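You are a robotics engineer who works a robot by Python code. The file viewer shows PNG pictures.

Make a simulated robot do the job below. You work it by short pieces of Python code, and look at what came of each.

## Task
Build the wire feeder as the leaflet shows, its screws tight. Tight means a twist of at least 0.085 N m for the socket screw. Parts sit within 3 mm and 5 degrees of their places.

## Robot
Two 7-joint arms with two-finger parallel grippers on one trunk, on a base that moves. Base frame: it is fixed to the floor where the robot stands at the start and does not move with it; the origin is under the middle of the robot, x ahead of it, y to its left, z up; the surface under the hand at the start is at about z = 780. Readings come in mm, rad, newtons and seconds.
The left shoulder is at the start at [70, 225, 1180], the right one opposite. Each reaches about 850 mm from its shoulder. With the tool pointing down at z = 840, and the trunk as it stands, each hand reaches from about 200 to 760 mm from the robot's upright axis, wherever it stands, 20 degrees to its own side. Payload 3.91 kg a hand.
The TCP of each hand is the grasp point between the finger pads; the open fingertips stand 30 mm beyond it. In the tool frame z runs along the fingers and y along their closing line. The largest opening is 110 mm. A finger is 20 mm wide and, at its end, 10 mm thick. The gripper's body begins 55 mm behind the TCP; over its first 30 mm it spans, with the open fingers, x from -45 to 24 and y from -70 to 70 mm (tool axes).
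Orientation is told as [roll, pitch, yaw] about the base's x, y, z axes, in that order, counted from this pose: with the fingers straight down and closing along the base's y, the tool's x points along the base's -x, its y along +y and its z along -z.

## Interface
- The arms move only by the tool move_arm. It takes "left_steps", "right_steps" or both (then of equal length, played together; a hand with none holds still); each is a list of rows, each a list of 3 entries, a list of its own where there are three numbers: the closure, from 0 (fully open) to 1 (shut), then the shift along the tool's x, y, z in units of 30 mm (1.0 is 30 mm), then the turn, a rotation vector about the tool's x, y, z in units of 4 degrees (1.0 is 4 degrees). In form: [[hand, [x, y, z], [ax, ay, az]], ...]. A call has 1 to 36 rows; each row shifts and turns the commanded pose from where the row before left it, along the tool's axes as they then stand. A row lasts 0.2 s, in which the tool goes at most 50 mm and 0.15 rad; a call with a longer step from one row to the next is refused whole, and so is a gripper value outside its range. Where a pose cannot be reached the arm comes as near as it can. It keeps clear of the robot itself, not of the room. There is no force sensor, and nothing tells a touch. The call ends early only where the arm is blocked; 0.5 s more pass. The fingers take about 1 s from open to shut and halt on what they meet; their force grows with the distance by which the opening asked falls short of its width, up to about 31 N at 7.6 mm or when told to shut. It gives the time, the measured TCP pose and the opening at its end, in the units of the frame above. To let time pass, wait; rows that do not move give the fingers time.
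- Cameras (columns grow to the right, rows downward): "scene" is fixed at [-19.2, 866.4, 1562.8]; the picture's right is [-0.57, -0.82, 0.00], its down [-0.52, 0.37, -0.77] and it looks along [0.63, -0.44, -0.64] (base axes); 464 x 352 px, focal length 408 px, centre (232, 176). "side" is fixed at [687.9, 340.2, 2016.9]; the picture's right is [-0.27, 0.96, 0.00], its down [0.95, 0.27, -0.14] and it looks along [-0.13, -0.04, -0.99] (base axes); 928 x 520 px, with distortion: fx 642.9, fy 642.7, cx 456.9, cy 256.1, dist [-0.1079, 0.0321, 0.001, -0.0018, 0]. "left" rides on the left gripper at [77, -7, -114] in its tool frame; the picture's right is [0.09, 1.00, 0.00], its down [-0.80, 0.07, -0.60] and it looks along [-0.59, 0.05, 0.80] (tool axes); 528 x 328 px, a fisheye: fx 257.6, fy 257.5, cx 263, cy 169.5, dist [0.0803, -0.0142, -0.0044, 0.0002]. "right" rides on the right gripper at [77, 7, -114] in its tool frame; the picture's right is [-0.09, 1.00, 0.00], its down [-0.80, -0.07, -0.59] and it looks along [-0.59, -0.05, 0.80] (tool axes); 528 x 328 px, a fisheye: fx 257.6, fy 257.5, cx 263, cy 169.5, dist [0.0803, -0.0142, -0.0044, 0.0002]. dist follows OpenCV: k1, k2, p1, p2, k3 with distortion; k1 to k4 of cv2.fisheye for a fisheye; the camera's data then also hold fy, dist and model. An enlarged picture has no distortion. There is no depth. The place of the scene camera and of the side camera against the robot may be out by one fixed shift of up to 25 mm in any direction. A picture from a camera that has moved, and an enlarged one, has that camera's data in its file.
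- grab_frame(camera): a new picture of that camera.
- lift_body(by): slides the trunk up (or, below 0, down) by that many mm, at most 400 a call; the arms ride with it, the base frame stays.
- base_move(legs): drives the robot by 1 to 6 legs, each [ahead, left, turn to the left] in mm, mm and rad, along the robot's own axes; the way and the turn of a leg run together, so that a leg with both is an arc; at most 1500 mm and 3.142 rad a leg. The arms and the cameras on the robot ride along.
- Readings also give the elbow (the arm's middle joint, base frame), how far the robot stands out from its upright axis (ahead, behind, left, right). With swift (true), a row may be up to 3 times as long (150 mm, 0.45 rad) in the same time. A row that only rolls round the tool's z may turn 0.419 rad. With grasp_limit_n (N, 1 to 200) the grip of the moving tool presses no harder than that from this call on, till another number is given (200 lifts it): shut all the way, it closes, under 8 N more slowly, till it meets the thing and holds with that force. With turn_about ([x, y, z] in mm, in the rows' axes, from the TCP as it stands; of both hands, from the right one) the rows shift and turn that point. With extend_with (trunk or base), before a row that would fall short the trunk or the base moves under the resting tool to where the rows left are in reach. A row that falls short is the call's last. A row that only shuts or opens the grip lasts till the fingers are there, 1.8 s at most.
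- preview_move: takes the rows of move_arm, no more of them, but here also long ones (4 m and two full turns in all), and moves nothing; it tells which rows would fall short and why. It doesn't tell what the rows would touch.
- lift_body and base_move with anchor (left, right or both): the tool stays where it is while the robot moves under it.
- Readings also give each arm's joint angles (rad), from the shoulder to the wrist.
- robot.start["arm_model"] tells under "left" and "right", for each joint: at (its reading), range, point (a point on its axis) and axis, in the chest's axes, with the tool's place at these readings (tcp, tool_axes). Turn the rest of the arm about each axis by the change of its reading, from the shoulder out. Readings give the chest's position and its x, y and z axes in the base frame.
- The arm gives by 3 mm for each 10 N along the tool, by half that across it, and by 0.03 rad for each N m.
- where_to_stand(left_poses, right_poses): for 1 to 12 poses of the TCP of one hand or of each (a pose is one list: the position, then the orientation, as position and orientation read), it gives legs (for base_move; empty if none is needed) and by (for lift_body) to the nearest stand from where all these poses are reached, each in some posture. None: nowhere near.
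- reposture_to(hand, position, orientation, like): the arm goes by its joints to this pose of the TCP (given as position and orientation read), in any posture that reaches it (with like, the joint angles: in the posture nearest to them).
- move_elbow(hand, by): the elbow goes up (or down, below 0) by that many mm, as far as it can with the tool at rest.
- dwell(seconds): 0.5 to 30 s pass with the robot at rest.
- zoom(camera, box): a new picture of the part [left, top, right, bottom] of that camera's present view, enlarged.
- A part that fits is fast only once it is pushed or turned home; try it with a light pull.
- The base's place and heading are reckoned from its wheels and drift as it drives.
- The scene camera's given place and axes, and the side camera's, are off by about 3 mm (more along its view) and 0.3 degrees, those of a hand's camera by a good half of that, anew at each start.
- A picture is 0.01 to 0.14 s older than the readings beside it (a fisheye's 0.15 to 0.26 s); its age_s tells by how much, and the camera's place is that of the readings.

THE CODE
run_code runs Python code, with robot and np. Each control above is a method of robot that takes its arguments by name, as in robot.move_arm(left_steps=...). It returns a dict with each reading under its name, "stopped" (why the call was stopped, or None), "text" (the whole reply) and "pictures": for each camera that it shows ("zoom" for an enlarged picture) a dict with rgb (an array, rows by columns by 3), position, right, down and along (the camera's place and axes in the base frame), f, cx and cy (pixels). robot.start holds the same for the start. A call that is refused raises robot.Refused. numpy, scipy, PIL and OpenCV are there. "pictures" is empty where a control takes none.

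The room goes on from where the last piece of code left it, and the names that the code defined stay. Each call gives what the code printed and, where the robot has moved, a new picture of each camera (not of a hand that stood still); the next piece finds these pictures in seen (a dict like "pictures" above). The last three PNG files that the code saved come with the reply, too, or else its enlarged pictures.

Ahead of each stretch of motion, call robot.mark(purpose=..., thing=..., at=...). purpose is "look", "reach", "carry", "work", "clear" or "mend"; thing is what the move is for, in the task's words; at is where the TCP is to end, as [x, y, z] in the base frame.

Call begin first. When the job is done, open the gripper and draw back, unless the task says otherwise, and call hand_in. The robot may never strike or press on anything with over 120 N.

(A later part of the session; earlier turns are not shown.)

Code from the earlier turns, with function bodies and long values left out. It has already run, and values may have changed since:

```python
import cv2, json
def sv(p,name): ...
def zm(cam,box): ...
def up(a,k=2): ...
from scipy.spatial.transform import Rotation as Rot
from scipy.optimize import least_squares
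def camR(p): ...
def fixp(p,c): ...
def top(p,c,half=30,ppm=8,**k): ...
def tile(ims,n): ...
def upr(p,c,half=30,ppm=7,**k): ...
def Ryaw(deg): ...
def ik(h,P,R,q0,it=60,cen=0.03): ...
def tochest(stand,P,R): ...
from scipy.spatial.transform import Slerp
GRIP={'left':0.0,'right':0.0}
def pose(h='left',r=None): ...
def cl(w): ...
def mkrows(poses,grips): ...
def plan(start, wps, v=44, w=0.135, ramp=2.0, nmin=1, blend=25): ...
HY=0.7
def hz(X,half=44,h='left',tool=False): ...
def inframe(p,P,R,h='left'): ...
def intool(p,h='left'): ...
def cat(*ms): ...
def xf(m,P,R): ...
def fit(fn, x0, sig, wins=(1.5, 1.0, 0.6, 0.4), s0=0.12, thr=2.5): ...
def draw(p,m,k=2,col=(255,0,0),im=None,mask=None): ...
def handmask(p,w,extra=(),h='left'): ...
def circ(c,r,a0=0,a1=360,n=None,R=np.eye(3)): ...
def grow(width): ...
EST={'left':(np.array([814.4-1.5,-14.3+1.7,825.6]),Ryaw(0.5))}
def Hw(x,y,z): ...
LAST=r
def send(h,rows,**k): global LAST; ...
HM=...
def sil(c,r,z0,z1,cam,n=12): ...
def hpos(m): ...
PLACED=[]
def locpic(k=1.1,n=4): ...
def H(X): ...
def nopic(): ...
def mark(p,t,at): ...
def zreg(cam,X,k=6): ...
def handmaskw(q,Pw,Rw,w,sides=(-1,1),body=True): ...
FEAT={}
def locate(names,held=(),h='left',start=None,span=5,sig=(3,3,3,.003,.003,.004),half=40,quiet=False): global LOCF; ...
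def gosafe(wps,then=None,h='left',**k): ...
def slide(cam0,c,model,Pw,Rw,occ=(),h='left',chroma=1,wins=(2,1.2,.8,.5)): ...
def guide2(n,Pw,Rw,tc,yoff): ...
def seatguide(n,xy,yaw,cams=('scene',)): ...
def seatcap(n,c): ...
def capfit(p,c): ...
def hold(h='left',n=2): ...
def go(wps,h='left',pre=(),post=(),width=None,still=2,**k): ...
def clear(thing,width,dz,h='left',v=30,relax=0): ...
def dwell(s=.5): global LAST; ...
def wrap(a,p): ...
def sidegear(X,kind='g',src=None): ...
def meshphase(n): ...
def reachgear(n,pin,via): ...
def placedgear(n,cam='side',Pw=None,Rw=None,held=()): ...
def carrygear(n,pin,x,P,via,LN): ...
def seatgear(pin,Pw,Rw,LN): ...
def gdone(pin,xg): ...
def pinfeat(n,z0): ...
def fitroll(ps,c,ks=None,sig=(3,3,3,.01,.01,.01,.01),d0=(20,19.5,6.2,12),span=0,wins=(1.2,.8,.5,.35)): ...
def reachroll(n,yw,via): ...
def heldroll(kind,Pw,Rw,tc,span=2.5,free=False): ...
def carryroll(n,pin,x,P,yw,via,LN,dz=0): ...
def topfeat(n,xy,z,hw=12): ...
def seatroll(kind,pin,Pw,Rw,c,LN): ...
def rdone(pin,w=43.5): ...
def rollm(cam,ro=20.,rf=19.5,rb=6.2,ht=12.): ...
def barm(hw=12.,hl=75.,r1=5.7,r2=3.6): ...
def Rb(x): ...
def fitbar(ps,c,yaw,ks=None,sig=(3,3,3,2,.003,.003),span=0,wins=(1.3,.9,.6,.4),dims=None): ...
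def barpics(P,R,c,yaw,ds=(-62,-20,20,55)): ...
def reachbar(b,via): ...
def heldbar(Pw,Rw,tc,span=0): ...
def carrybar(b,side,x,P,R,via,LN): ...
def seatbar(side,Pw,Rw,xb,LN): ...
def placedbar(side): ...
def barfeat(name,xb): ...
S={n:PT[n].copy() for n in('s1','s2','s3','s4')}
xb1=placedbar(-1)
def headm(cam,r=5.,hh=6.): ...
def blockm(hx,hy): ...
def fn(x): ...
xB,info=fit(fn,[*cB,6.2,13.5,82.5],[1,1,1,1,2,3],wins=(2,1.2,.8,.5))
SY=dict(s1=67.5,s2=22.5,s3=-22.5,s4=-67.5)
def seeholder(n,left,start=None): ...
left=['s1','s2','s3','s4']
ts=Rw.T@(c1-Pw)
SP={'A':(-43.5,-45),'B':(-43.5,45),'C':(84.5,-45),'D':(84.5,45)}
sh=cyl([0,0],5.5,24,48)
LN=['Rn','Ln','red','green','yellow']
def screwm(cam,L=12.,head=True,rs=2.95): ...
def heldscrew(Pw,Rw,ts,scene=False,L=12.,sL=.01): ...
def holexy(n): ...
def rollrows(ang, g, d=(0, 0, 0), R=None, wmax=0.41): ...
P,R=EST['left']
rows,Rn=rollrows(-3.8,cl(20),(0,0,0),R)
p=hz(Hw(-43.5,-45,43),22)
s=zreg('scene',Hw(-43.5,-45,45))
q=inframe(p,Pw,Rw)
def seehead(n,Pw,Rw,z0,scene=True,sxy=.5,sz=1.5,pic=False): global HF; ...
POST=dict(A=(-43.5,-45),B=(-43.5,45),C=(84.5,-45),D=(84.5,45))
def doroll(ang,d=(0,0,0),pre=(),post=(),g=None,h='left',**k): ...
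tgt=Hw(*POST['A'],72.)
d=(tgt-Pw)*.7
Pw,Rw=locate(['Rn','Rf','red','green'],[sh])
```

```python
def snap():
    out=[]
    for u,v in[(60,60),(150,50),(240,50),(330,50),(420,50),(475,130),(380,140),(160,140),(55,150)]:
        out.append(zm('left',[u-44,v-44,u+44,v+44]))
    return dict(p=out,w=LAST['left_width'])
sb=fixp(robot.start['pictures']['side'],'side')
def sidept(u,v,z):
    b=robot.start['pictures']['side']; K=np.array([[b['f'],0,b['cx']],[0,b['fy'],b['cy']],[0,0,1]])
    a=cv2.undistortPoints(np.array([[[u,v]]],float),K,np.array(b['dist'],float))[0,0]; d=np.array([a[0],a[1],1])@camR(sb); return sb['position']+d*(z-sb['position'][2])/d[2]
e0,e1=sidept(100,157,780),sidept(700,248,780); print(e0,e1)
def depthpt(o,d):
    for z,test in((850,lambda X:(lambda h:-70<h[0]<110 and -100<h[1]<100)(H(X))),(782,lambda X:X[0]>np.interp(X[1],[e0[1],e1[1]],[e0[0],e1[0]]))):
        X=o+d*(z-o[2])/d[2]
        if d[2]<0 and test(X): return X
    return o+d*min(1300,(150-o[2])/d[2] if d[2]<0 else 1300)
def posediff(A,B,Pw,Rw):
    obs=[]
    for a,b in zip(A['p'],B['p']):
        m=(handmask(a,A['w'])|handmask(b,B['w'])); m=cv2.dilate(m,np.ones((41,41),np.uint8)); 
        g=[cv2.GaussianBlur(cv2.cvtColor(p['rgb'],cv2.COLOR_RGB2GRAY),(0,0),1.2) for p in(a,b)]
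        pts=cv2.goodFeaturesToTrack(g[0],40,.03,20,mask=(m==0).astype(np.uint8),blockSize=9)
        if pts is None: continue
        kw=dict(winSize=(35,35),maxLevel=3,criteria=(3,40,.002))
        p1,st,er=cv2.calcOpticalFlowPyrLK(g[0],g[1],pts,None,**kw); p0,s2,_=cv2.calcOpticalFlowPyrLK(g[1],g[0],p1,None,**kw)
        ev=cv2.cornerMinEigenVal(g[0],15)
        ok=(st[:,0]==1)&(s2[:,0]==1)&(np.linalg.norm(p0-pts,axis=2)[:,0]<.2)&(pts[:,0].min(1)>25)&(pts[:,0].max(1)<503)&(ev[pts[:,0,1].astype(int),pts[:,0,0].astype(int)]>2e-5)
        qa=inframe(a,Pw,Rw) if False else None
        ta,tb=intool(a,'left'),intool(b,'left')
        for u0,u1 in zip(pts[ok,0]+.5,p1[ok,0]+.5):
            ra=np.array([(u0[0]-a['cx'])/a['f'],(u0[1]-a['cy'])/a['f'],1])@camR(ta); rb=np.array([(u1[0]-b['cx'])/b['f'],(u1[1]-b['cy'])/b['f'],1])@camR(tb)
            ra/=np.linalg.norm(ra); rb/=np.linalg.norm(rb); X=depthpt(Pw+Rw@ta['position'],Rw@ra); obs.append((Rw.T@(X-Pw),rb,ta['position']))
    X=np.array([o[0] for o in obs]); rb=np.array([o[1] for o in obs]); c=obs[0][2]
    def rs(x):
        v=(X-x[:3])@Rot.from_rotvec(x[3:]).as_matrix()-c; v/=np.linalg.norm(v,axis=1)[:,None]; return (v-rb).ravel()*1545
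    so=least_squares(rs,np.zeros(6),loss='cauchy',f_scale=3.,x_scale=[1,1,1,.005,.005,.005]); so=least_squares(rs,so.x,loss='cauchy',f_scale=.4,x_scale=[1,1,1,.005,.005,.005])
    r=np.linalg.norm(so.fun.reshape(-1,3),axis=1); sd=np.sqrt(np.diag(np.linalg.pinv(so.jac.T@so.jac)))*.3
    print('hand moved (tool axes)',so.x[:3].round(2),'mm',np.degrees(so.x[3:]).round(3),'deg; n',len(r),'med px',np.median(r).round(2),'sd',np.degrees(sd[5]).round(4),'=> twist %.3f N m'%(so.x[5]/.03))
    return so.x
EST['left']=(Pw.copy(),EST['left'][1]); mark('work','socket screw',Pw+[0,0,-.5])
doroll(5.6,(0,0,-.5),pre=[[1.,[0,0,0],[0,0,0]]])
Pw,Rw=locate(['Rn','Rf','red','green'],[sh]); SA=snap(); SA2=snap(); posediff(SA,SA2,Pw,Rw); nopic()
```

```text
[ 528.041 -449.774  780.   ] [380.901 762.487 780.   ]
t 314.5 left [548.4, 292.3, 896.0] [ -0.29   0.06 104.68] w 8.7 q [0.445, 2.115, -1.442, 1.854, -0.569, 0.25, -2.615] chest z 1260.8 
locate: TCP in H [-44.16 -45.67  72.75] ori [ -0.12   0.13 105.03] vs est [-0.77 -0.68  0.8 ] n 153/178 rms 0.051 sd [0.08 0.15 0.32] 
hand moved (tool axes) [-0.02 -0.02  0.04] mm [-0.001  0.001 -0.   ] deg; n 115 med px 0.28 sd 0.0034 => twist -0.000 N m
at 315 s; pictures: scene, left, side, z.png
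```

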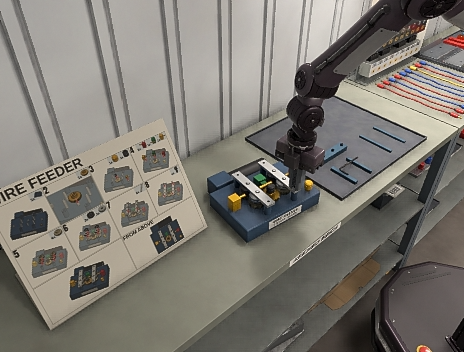

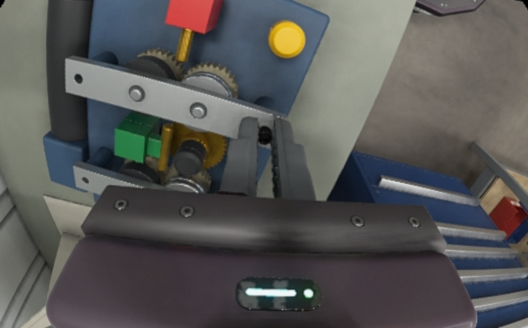

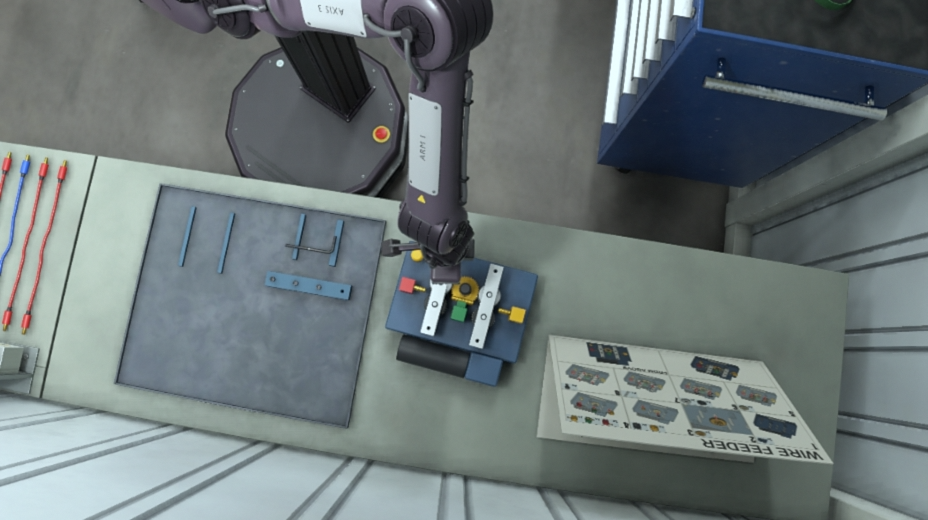

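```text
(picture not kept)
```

```python
pa=hz([0,0,25],16,tool=True)
send('left',grow(20)); SB=snap(); posediff(SA,SB,Pw,Rw); pb=hz([0,0,25],16,tool=True)
Pw,Rw=locate(['Rn','Rf','red','green'],[sh]); z=seehead('A',Pw,Rw,43.7,scene=False,sxy=.05)
doroll(-5.6)
Pw,Rw=locate(['Rn','Rf','red','green'],[sh]); z=seehead('A',Pw,Rw,43.7,scene=False,sxy=.05); pc=hz([0,0,25],16,tool=True)
print('screw in tool',(Rw.T@(Hw(*z)-Pw)).round(2))
sv(tile([pa['rgb'],pb['rgb'],pc['rgb']],3),'a.png')
```

```text
t 315.5 left [546.7, 291.1, 896.5] [ -0.11   0.06 105.08] w 19.9 q [0.447, 2.115, -1.442, 1.857, -0.571, 0.248, -2.606] chest z 1261.1 
hand moved (tool axes) [ 0.97  1.97 -0.33] mm [-0.02  -0.063  0.077] deg; n 127 med px 0.9 sd 0.0055 => twist 0.045 N m
locate: TCP in H [-45.33 -46.51  72.04] ori [ -0.27  -0.1  104.76] vs est [-1.92 -1.53  0.09] n 148/196 rms 0.056 sd [0.09 0.13 0.19] 
head A underside at [-43.48 -45.    43.49] 32 0.055 [0.04 0.05 0.17]
t 319.0 left [550.2, 292.2, 896.9] [ 0.23  0.06 66.18] w 19.9 q [1.431, 2.133, -1.855, 1.766, -1.162, -0.005, 2.698] chest z 1262.7 
locate: TCP in H [-42.29 -45.56  71.43] ori [ 0.38  0.08 65.59] vs est [ 1.1  -0.54 -0.53] n 71/94 rms 0.043 sd [0.12 0.15 0.21] 
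head A underside at [-43.49 -45.    43.53] 34 0.076 [0.05 0.05 0.19]
screw in tool [-0.04  1.14 27.91]
at 319 s; pictures: scene, left, side, a.png
```

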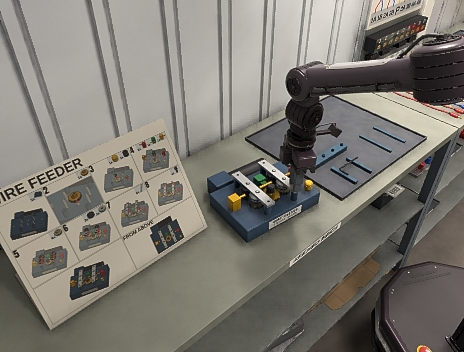

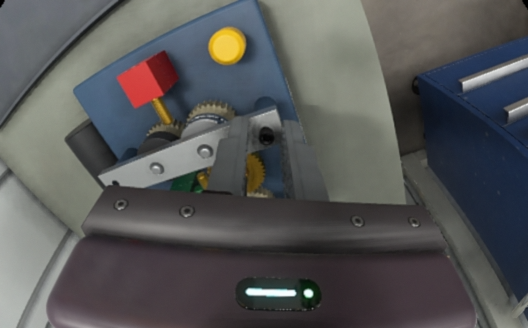

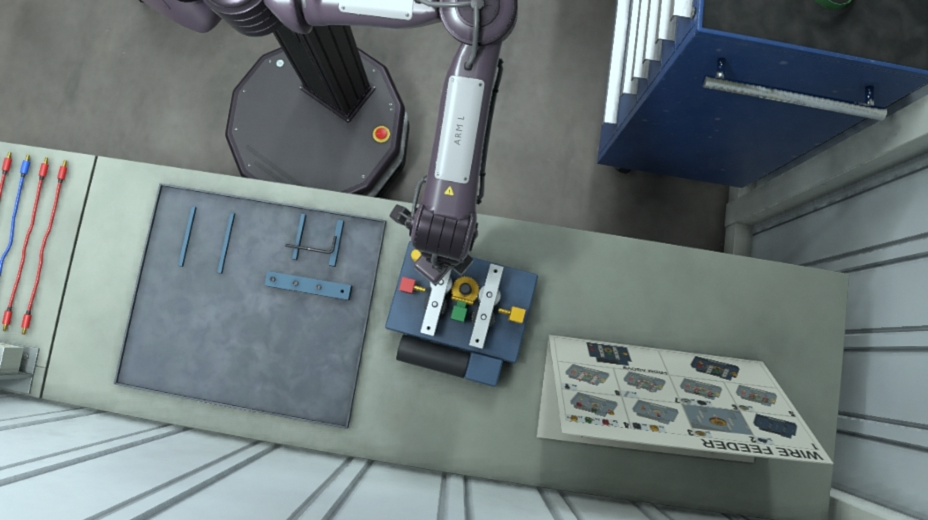

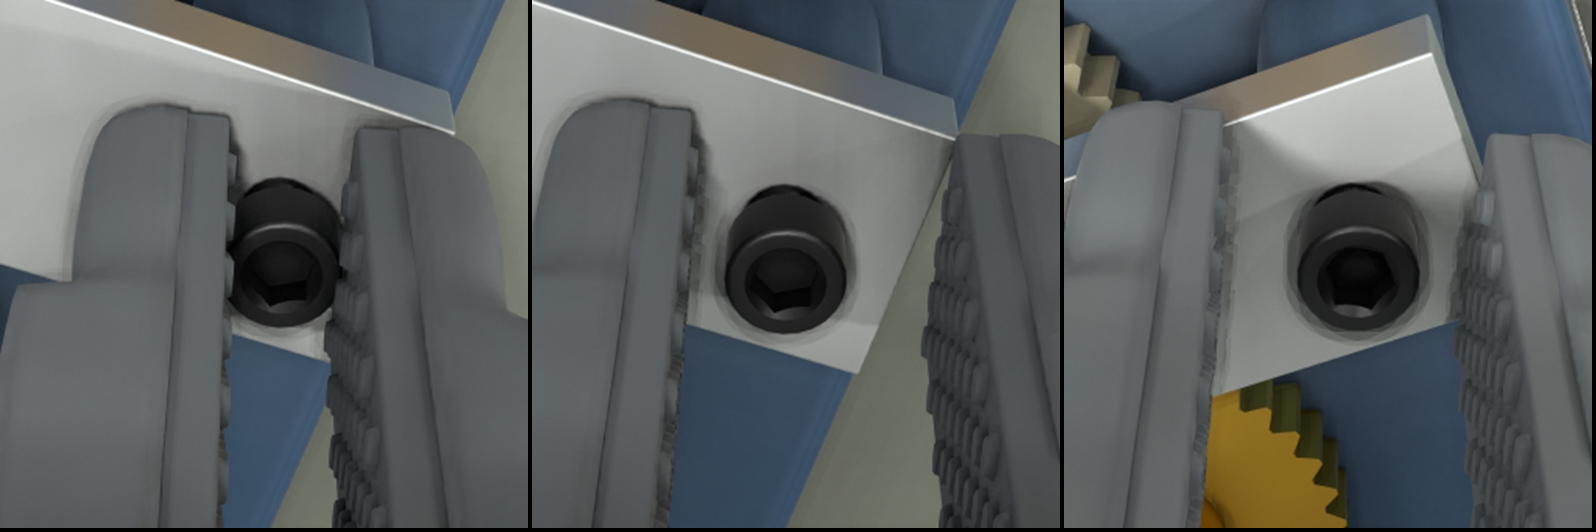

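```python
a=zm('scene',[130,165,207,223]); b=zm('side',[560,335,715,422]); c=zm('scene',[105,200,200,272])
sv(tile([up(a['rgb'],2),up(c['rgb'],2)],2),'a.png'); sv(up(b['rgb'][::-1,::-1].copy(),1.8),'b.png')
```

```text
at 319 s; pictures: a.png, b.png
```

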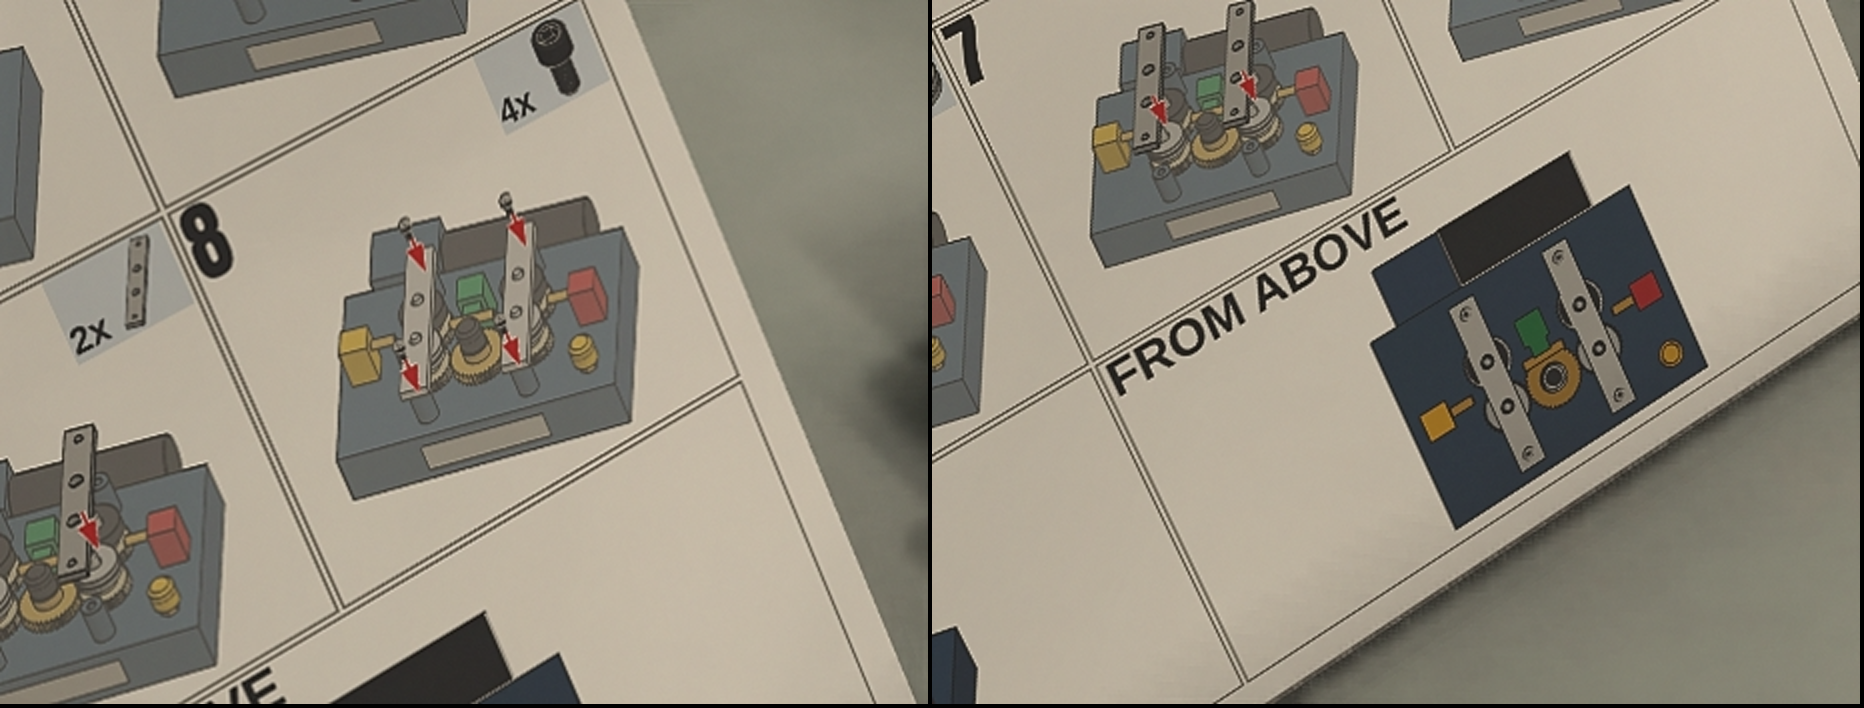

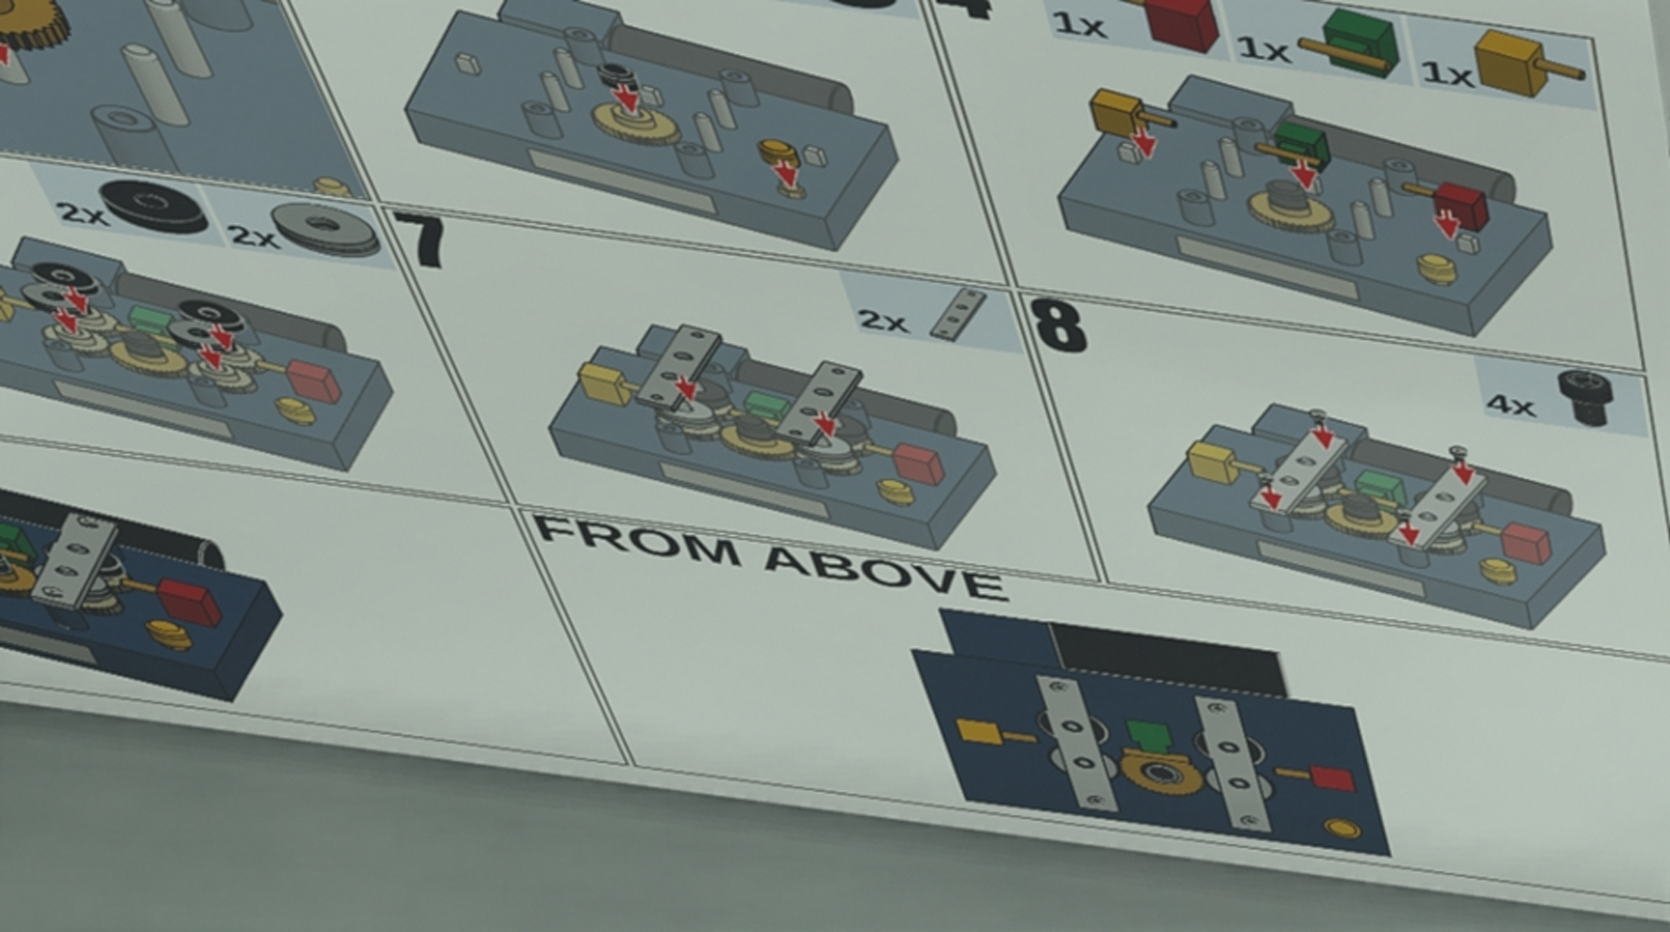

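```python
def seescrew(n,names,z0):
    Pw,Rw=locate(names,[sh],start=(EST['left'][0],pose()[1])); z=seehead(n,Pw,Rw,z0,scene=False,sxy=.05,sz=.8)
    return Pw,Rw,z[2]
BI={'s':[np.array([0,0,0.]),np.array([1.1,-.54,-.53])],'e':[np.array([-1.92,-1.53,.09])]}
def bias(k):
    a=np.array(BI[k]); o=np.array(BI['e' if k=='s' else 's'] or [a.mean(0)]).mean(0)
    if len(a)==0: return o
    return (a.sum(0)+.3*o)/(len(a)+.3)
ZS,ZE=72.1,71.4
def stroke(n,z,ns,ne,ang=5.6,back=None):
    back=ang if back is None else back
    te=Hw(*POST[n],ZE); mark('work','socket screw',te)
    doroll(ang,te-bias('e')-EST['left'][0],pre=[[1.,[0,0,0],[0,0,0]]],post=grow(20))
    Pw,Rw,z=seescrew(n,ne,max(z-ang/2/np.pi,40)); BI['e'].append(Pw-EST['left'][0])
    if back:
        doroll(-back,Hw(*POST[n],ZS)-bias('s')-EST['left'][0])
        Pw,Rw,z=seescrew(n,ns,z); BI['s'].append(Pw-EST['left'][0])
    return Pw,Rw,z
NA=['Rn','Rf','red','green']; z=43.53
for i in range(3):
    Pw,Rw,z=stroke('A',z,NA,NA)
    if abs(H(Pw)[2]-ZS)>1.6 or np.linalg.norm(H(Pw)[:2]-POST['A'])>2: print('check'); break
sv(tile([draw(HF[0][0],HF[0][1],1,mask=HF[0][2])],1),'a.png')
```

```text
t 323.4 left [550.2, 292.7, 897.2] [ -0.06   0.   104.85] w 19.9 q [0.442, 2.108, -1.435, 1.845, -0.574, 0.251, -2.611] chest z 1262.8 
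locate: TCP in H [-43.3  -45.82  73.02] ori [  0.11   0.1  104.62] vs est [-1.14 -2.05  1.62] n 153/191 rms 0.045 sd [0.08 0.14 0.28] 
head A underside at [-43.51 -45.    43.1 ] 22 0.077 [0.05 0.05 0.26]
t 327.0 left [548.3, 291.7, 896.4] [ 0.29  0.11 66.18] w 19.9 q [1.436, 2.142, -1.855, 1.772, -1.168, -0.007, 2.697] chest z 1261.9 
locate: TCP in H [-45.07 -45.14  72.02] ori [ 0.37  0.15 65.88] vs est [-1.29 -0.63 -0.2 ] n 62/98 rms 0.048 sd [0.12 0.16 0.22] 
head A underside at [-43.49 -45.    42.79] 33 0.062 [0.04 0.05 0.17]
t 331.4 left [549.5, 293.7, 896.5] [  0.     0.06 104.97] w 20.5 q [0.443, 2.107, -1.436, 1.841, -0.576, 0.258, -2.613] chest z 1261.4 
locate: TCP in H [-43.41 -44.84  71.83] ori [  0.16   0.18 104.78] vs est [-1.25 -1.45  1.14] n 152/190 rms 0.054 sd [0.08 0.15 0.3 ] 
head A underside at [-43.5  -45.    42.14] 24 0.06 [0.05 0.05 0.26]
t 334.9 left [549.9, 293.3, 896.2] [-0.17  0.06 66.29] w 20.3 q [1.461, 2.14, -1.88, 1.759, -1.161, -0.012, 2.684] chest z 1266.1 
locate: TCP in H [-43.24 -44.2   71.72] ori [ 0.01  0.11 65.83] vs est [ 0.06  0.29 -0.51] n 71/105 rms 0.056 sd [0.15 0.18 0.25] 
head A underside at [-43.51 -45.    41.78] 35 0.065 [0.04 0.05 0.17]
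t 339.5 left [550.7, 292.8, 895.9] [ -0.11  -0.06 104.97] w 19.8 q [0.456, 2.091, -1.449, 1.833, -0.578, 0.246, -2.616] chest z 1265.8 
locate: TCP in H [-42.9  -45.83  71.96] ori [ -0.04  -0.12 104.78] vs est [-0.7  -2.37  1.39] n 129/187 rms 0.061 sd [0.09 0.23 0.35] 
head A underside at [-43.5  -45.    40.57] 23 0.082 [0.05 0.05 0.36]
t 343.0 left [549.9, 293.0, 896.4] [ 0.23 -0.06 65.95] w 19.7 q [1.44, 2.136, -1.859, 1.765, -1.166, -0.007, 2.69] chest z 1261.3 
locate: TCP in H [-43.15 -44.    70.61] ori [ 0.42 -0.04 65.38] vs est [ 0.22  0.68 -1.71] n 61/99 rms 0.06 sd [0.14 0.18 0.25] 
head A underside at [-43.5  -45.    40.81] 23 0.088 [0.05 0.05 0.32]
at 343 s; pictures: scene, side, a.png
```

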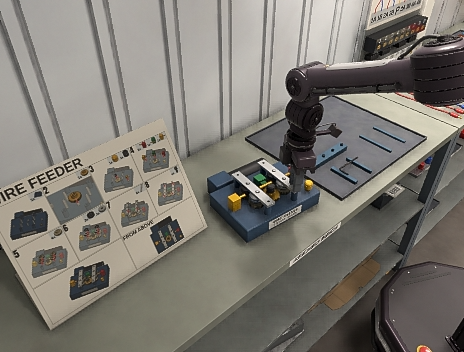

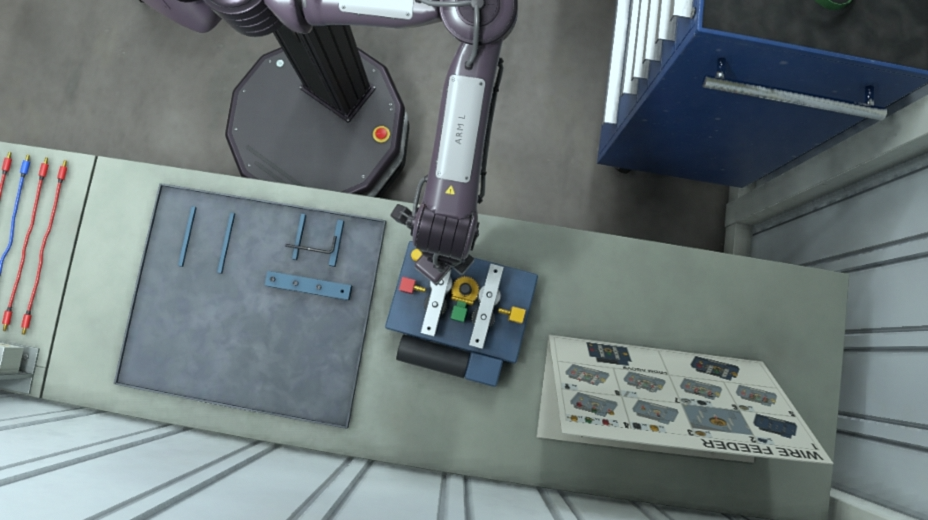

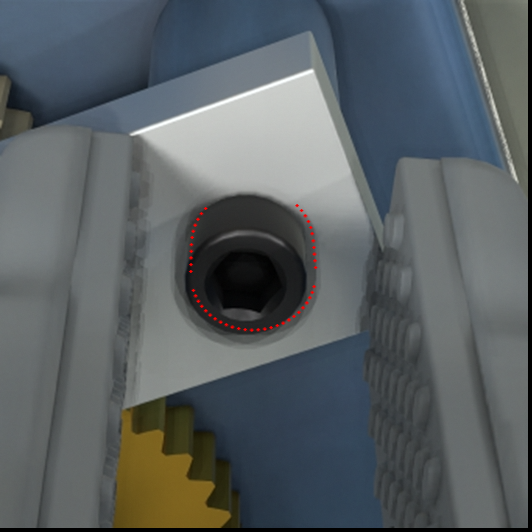

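```python
print('was',H(xb1[:3]).round(2),xb1[3]-HY)
xt=placedbar(-1)
Pw,Rw=locate(['red','green'],[sh],start=(EST['left'][0],pose()[1]))
Pw,Rw=locate(['red','green','Rn','Rf'],[sh],start=(EST['left'][0],pose()[1])); sv(locpic(1.1),'a.png')
p=hz(Hw(-43.5,-45,44),24); q=inframe(p,Pw,Rw); s=zreg('side',Hw(20,-45,40))
sv(tile([top(q,Hw(-43.5,-45,46.8),9,28,grid=1),top(s,Hw(84.5,-45,40),14,18,grid=2),top(s,Hw(40,-45,40),14,18,grid=2)],3),'b.png')
```

```text
was [ 21.13 -45.1   40.03] 0.09197919226815465
placed bar [ 21.2  -44.64  40.06] 0.73 [0.11 0.15] 356 0.092
locate: TCP in H [-45.03 -44.77  71.98] ori [ 0.23 -0.07 65.96] vs est [-1.65 -0.12 -0.33] n 47/56 rms 0.049 sd [0.43 0.27 0.68] 
locate: TCP in H [-44.19 -44.36  71.34] ori [ 0.29 -0.04 65.64] vs est [-0.81  0.3  -0.97] n 77/101 rms 0.057 sd [0.12 0.18 0.23]
at 343 s; pictures: a.png, b.png
```

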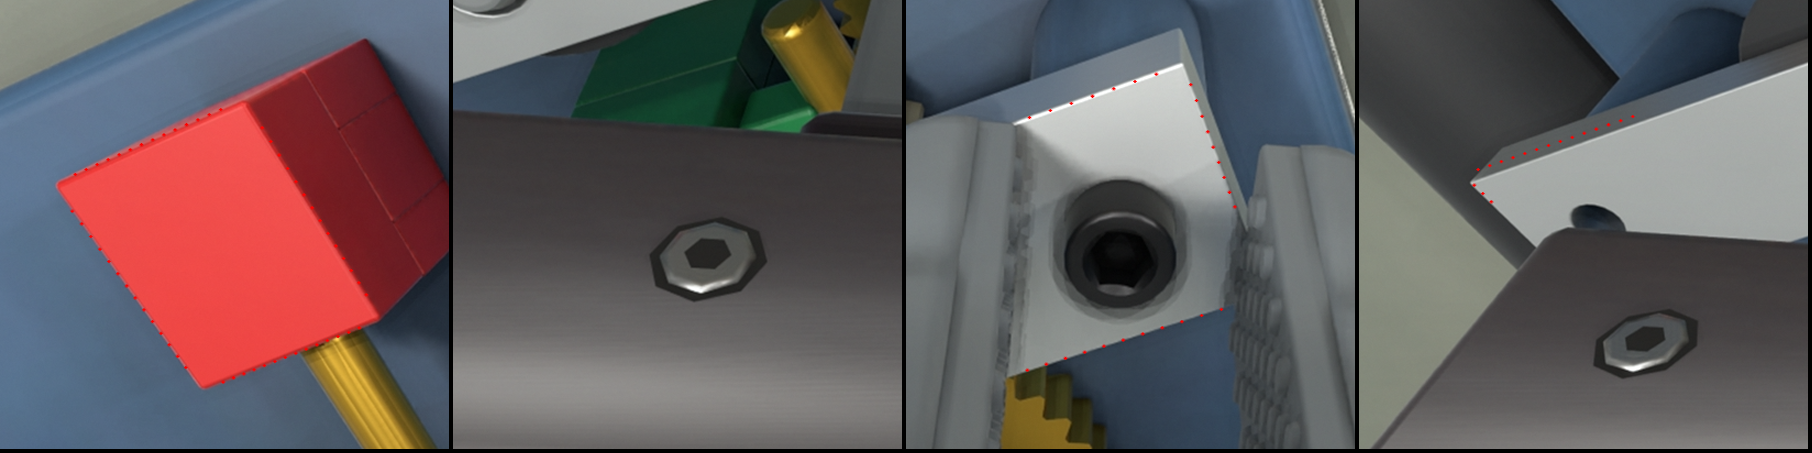

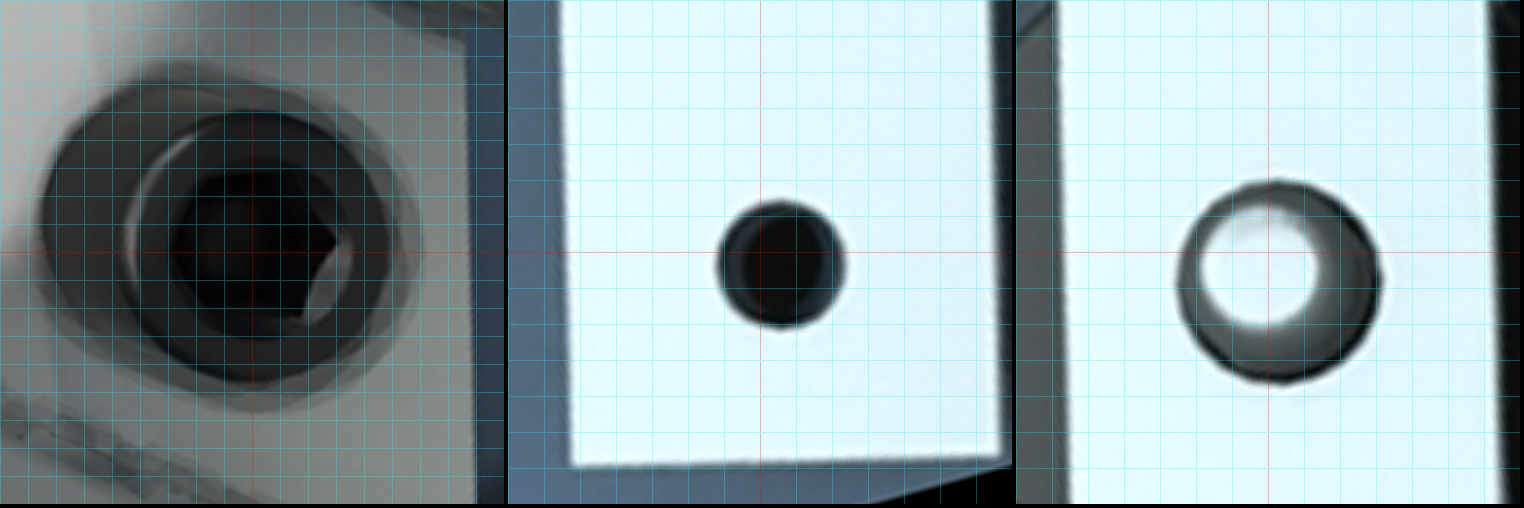

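```python
print(HM); print(hpos(HM)); print({k:np.round(v[0],1) for k,v in FEAT.items()})
print(len(PLACED),[o[1] for o in PLACED]); print(SP,S,SY,left,xB); print(sh)
s=zreg('side',Hw(20,-45,0),4); sv(top(s,Hw(20,-45,-.7),110,4,grid=10),'a.png')
p0=robot.start['pictures']['side']; print(p0['rgb'].shape)
```

```text
{'xa': -43.5, 'xc': 84.5, 'yp': 45.0, 'zp': 32.0, 'rp': 8.62, 'rh': 3.8, 'ri': 3.0, 'x2': 41.0, 'zt': 43, 'rf': 3.4, 'z0': 31, 'xq0': 45.5, 'xq1': 20.5, 'yq': 102.0, 'zq': 17.3, 'hq': 3.65, 'xn': -37.5, 'yn': -100.0, 'zn': 18.3, 'rpin': 4.97, 'hs': 4.9, 'zs': 15.5, 'rpo': 8.95}
{'A': (-43.5, -45.0, 32.0), 'B': (-43.5, 45.0, 32.0), 'C': (84.5, -45.0, 32.0), 'D': (84.5, 45.0, 32.0), 'P1': (0, -45, 43), 'P2': (0, 45, 43), 'P3': (41.0, -45, 43), 'P4': (41.0, 45, 43), 'P0': (0, 0, 31), 'Q0': (45.5, 0, 17.3), 'Q1': (20.5, -102.0, 17.3), 'Q2': (20.5, 102.0, 17.3), 'N': (-37.5, -100.0, 18.3)}
{'P1': array([  0., -45.,  43.]), 'P2': array([ 0., 45., 43.]), 'P3': array([ 41., -45.,  43.]), 'P4': array([41., 45., 43.]), 'green': array([45.7,  0.4, 35.4]), 'red': array([  20.5, -102.6,   35.3]), 'yellow': array([ 20.8, 102.3,  35.1]), 'Rn': array([-42.9, -45.2,  43. ]), 'Rf': array([ 85.1, -45. ,  43. ]), 'Ln': array([-43.9,  44.5,  43.2]), 'Lf': array([84.1, 44.9, 43.2])}
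23 [['cap'], ['G'], ['capy'], ['green'], ['green'], ['red'], ['red'], ['yellow'], ['yellow'], ['P1'], ['P1'], ['P2'], ['P2'], ['P3'], ['P3'], ['P4'], ['P4'], ['P3'], ['P4'], ['P2'], ['P1'], ['Rn', 'Rf'], ['Ln', 'Lf']]
{'A': (-43.5, -45), 'B': (-43.5, 45), 'C': (84.5, -45), 'D': (84.5, 45)} {'s1': array([653.318, 117.397, 806.59 ]), 's2': array([658.171,  72.564, 807.015]), 's3': array([662.733,  28.447, 807.651]), 's4': array([667.579, -16.973, 807.022])} {'s1': 67.5, 's2': 22.5, 's3': -22.5, 's4': -67.5} ['s2', 's3', 's4'] [660.37   50.048 801.475   6.259  13.756  81.654]
[[ 5.5    0.    24.   ]
 [ 5.5    0.    48.   ]
 [ 5.296  1.484 24.   ]
 [ 5.296  1.484 48.   ]
 [ 4.699  2.858 24.   ]
 [ 4.699  2.858 48.   ]
 [ 3.754  4.02  24.   ]
 [ 3.754  4.02  48.   ]
 [ 2.53   4.883 24.   ]
 [ 2.53   4.883 48.   ]
 [ 1.119  5.385 24.   ]
 [ 1.119  5.385 48.   ]
 [-0.375  5.487 24.   ]
 [-0.375  5.487 48.   ]
 [-1.842  5.182 24.   ]
 [-1.842  5.182 48.   ]
 [-3.172  4.493 24.   ]
 [-3.172  4.493 48.   ]
 [-4.266  3.471 24.   ]
 [-4.266  3.471 48.   ]
 [-5.045  2.191 24.   ]
 [-5.045  2.191 48.   ]
 [-5.449  0.749 24.   ]
 [-5.449  0.749 48.   ]
 [-5.449 -0.749 24.   ]
 [-5.449 -0.749 48.   ]
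 [-5.045 -2.191 24.   ]
 [-5.045 -2.191 48.   ]
 [-4.266 -3.471 24.   ]
 [-4.266 -3.471 48.   ]
 [-3.172 -4.493 24.   ]
 [-3.172 -4.493 48.   ]
 [-1.842 -5.182 24.   ]
 [-1.842 -5.182 48.   ]
 [-0.375 -5.487 24.   ]
 [-0.375 -5.487 48.   ]
 [ 1.119 -5.385 24.   ]
 [ 1.119 -5.385 48.   ]
 [ 2.53  -4.883 24.   ]
 [ 2.53  -4.883 48.   ]
 [ 3.754 -4.02  24.   ]
 [ 3.754 -4.02  48.   ]
 [ 4.699 -2.858 24.   ]
 [ 4.699 -2.858 48.   ]
 [ 5.296 -1.484 24.   ]
 [ 5.296 -1.484 48.   ]
 [ 5.5   -0.    24.   ]
 [ 5.5   -0.    48.   ]]
(520, 928, 3)
at 343 s; pictures: a.png
```

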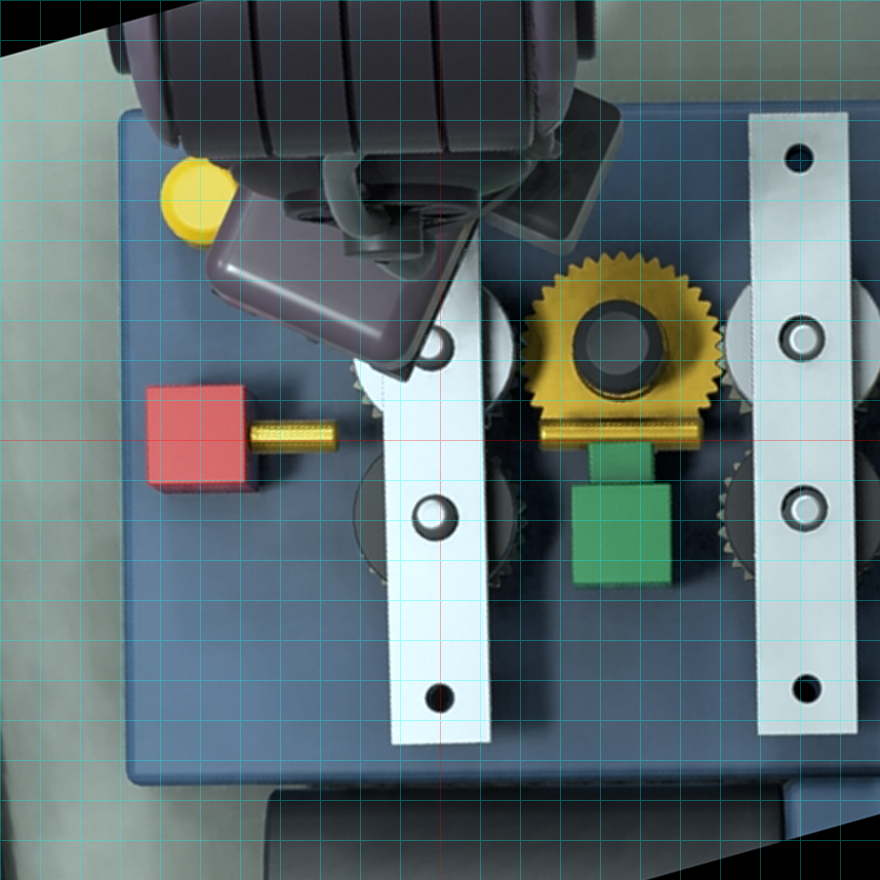

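```python
xb1=xt; barfeat('R',xb1)
def tohold(n,first=24):
    P,R=EST['left']; Rp=Ryaw(6.2); hv=S[n]+[0,0,40]
    mark('reach','socket screw',S[n]+[0,0,24.6])
    mid=np.array([.5*(P[0]+hv[0]),190,920.])
    Rm=Slerp([0,1],Rot.from_matrix([R,Rp]))(.7).as_matrix()
    gosafe([(P+[0,0,first],R),(mid,Rm),(hv,Rp)],width=22,blend=14,still=3)
tohold('s2')
Pw,Rw,c1,F=seeholder('s2',left)
sv(tile([draw(p,m,.9,mask=k) for p,m,k in F],3),'a.png')
```

```text
t 346.6 left [657.3, 69.3, 847.5] [-0.23 -0.11  6.19] w 21.7 q [1.326, 1.499, -1.873, 1.852, -1.042, -0.162, 2.342] chest z 1274.1 
   reading-est [-0.9 -3.3  0.5] [-0.22 -0.14 -0.01]
holder: TCP over block 46.0 ori [-0.21 -0.05  6.19] 141 0.056 [0.16 0.16 0.11] | screw in tool [-1.7   1.25 46.  ] [-0.1   0.05  4.96  5.97] 41 0.026
at 347 s; pictures: scene, left, side, a.png
```

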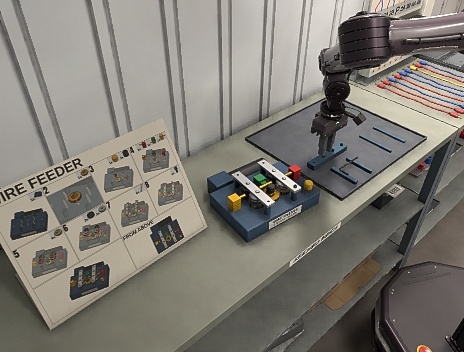

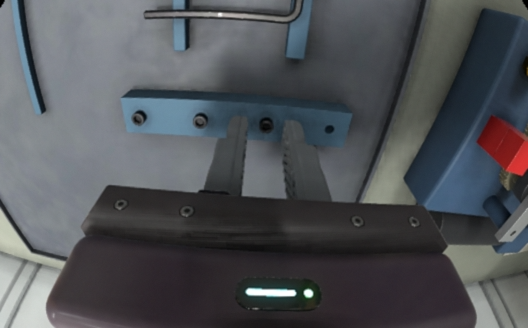

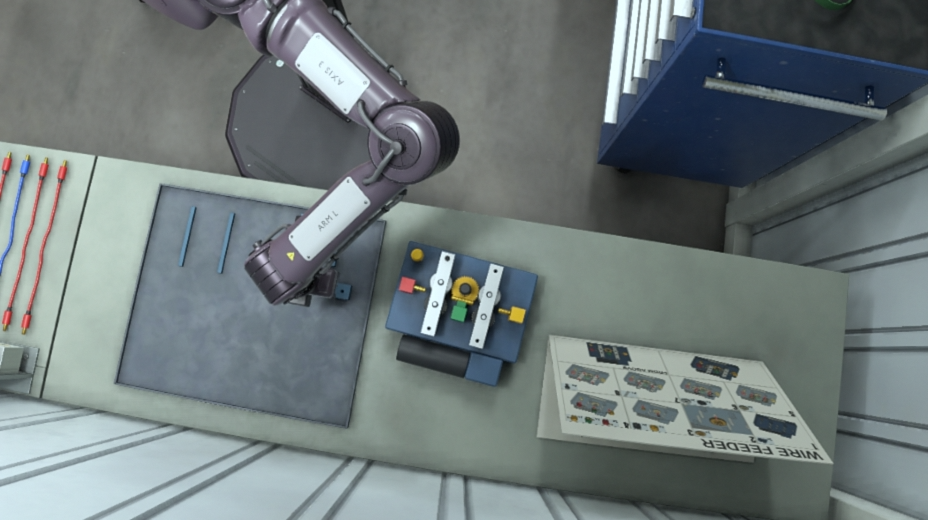

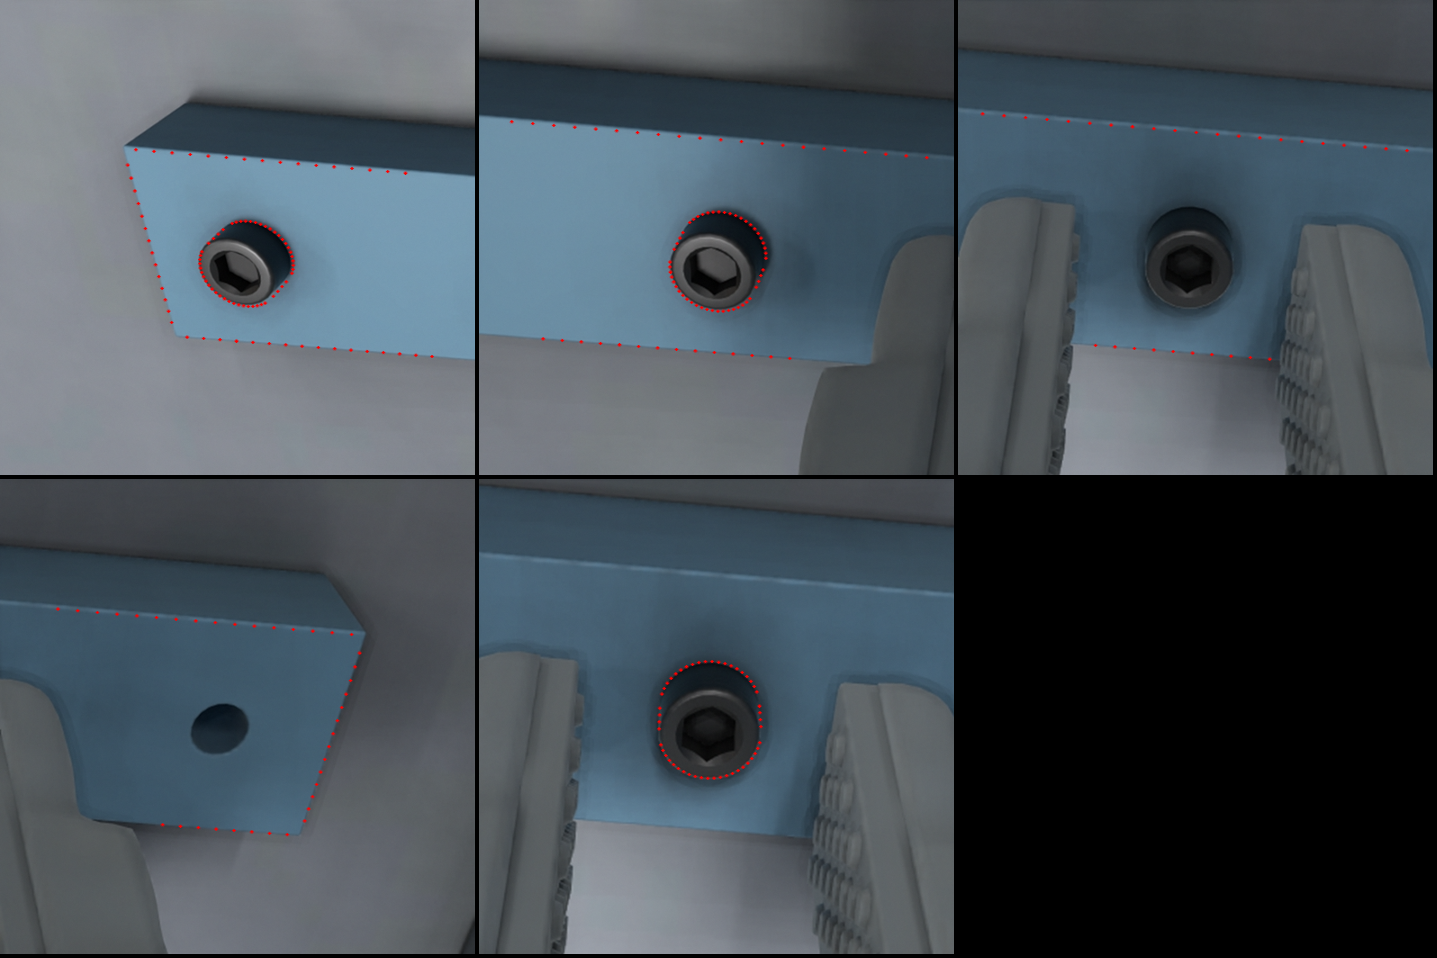

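```python
xb1=placedbar(-1); barfeat('R',xb1); xb2=placedbar(1); barfeat('L',xb2); seehead('A',None,None,40.8,sxy=.05)
print({n:holexy(n).round(2) for n in 'ABCD'})
EST['left']=(Pw.copy(),EST['left'][1])
go([(c1+[0,0,30.7],EST['left'][1])],v=8,ramp=1.5)
Pw,Rw,c1,F=seeholder('s2',left,start=(EST['left'][0],pose()[1])); nopic()
```

```text
placed bar [ 21.19 -44.66  40.02] 0.75 [0.13 0.08] 449 0.098
placed bar [20.07 44.67 40.23] 0.16 [0.1  0.08] 470 0.097
head A underside at [-43.5  -45.    40.85] 46 0.09 [0.05 0.05 0.1 ]
{'A': array([-42.8, -45.5]), 'B': array([-43.93,  44.49]), 'C': array([ 85.19, -43.82]), 'D': array([84.07, 44.84])}
t 347.9 left [661.4, 70.3, 832.7] [-0.11 -0.06  6.19] w 21.7 q [1.295, 1.466, -1.887, 1.808, -0.995, -0.161, 2.332] chest z 1274.1 
   reading-est [ 3.6 -2.2  0.5] [-0.11 -0.07 -0.01]
holder: TCP over block 30.73 ori [-0.16  0.01  6.18] 151 0.064 [0.13 0.13 0.11] | screw in tool [ 0.71  0.75 30.73] [-0.03  0.08  4.96  5.98] 43 0.019
at 348 s; pictures: scene, left, side, z.png
```

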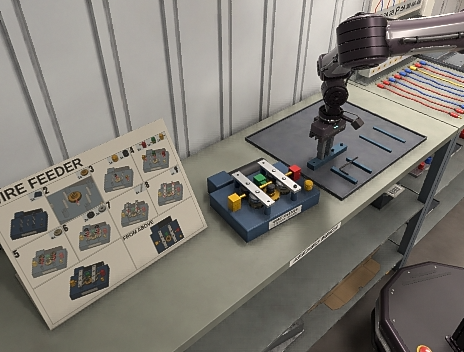

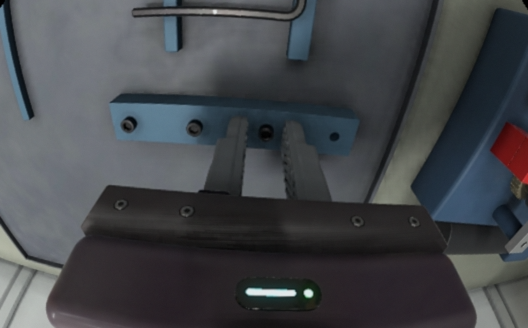

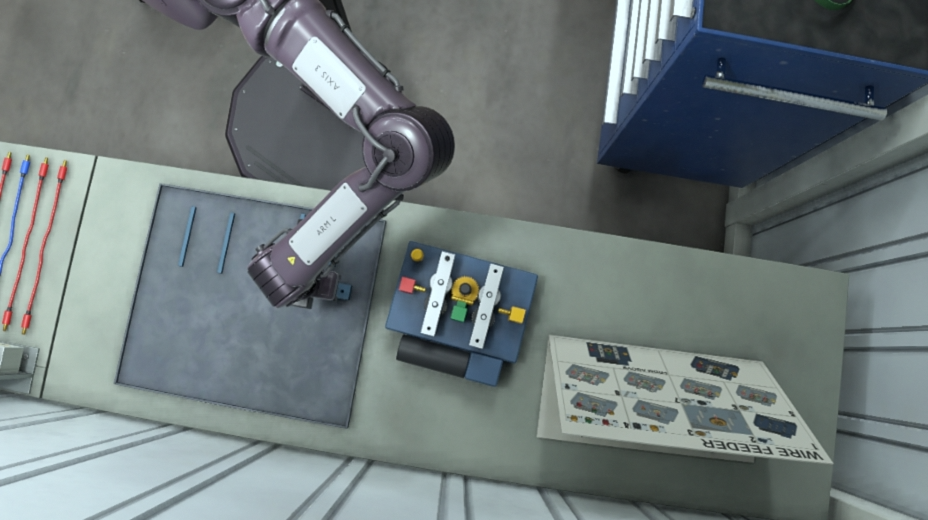

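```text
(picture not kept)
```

```python
def carryscrew(n,post,Pw,Rw,c1,yaw,mids):
    global ts
    ts=Rw.T@(c1-Pw); ts[1]=0; EST['left']=(Pw.copy(),EST['left'][1]); P,R=EST['left']; Rp=Ryaw(yaw)
    hx=holexy(post); tg=Hw(hx[0],hx[1],47+12+ts[2]); tg[:2]-=(Rp@ts)[:2]
    sl=Slerp([0,1],Rot.from_matrix([R,Rp])); wps=[(P+[0,0,26],R)]+[(np.array(m,float),sl(f).as_matrix()) for m,f in mids]+[(tg+[0,0,9],Rp),(tg,Rp)]
    ps=plan((P,R),wps,blend=9); rows=mkrows(ps,[1.]*(len(ps)-1)); r2,_=rollrows(5.5,1.,(0,0,0),Rp)
    print(len(rows)+len(r2),robot.preview_move(left_steps=(rows+r2)[:36])['text'])
    return wps,tg
wps,tg=carryscrew('s2','C',Pw,Rw,c1,55,[((668,190,925),.7)])
print(tg)
for yw in(50,60,70):
    q,e,m=ik('left',*tochest((189.2,-220.6,np.degrees(-.346),1270),tg-[0,0,15],Ryaw(yw)),[1.44,2.136,-1.859,1.765,-1.166,-0.007,2.69]); print(yw,q.round(2),round(e,2),round(m,2))
```

```text
25 every row is in reach
[677.027 297.708 913.732]
50 [ 0.86  1.7  -1.37  1.35 -1.1   0.19  2.5 ] 0.0 0.37
60 [ 1.01  1.7  -1.49  1.35 -1.12  0.17  2.66] 0.0 0.34
70 [ 1.28  1.7  -1.71  1.34 -1.16  0.13  2.8 ] 0.0 0.2
at 348 s; pictures: scene, side
```

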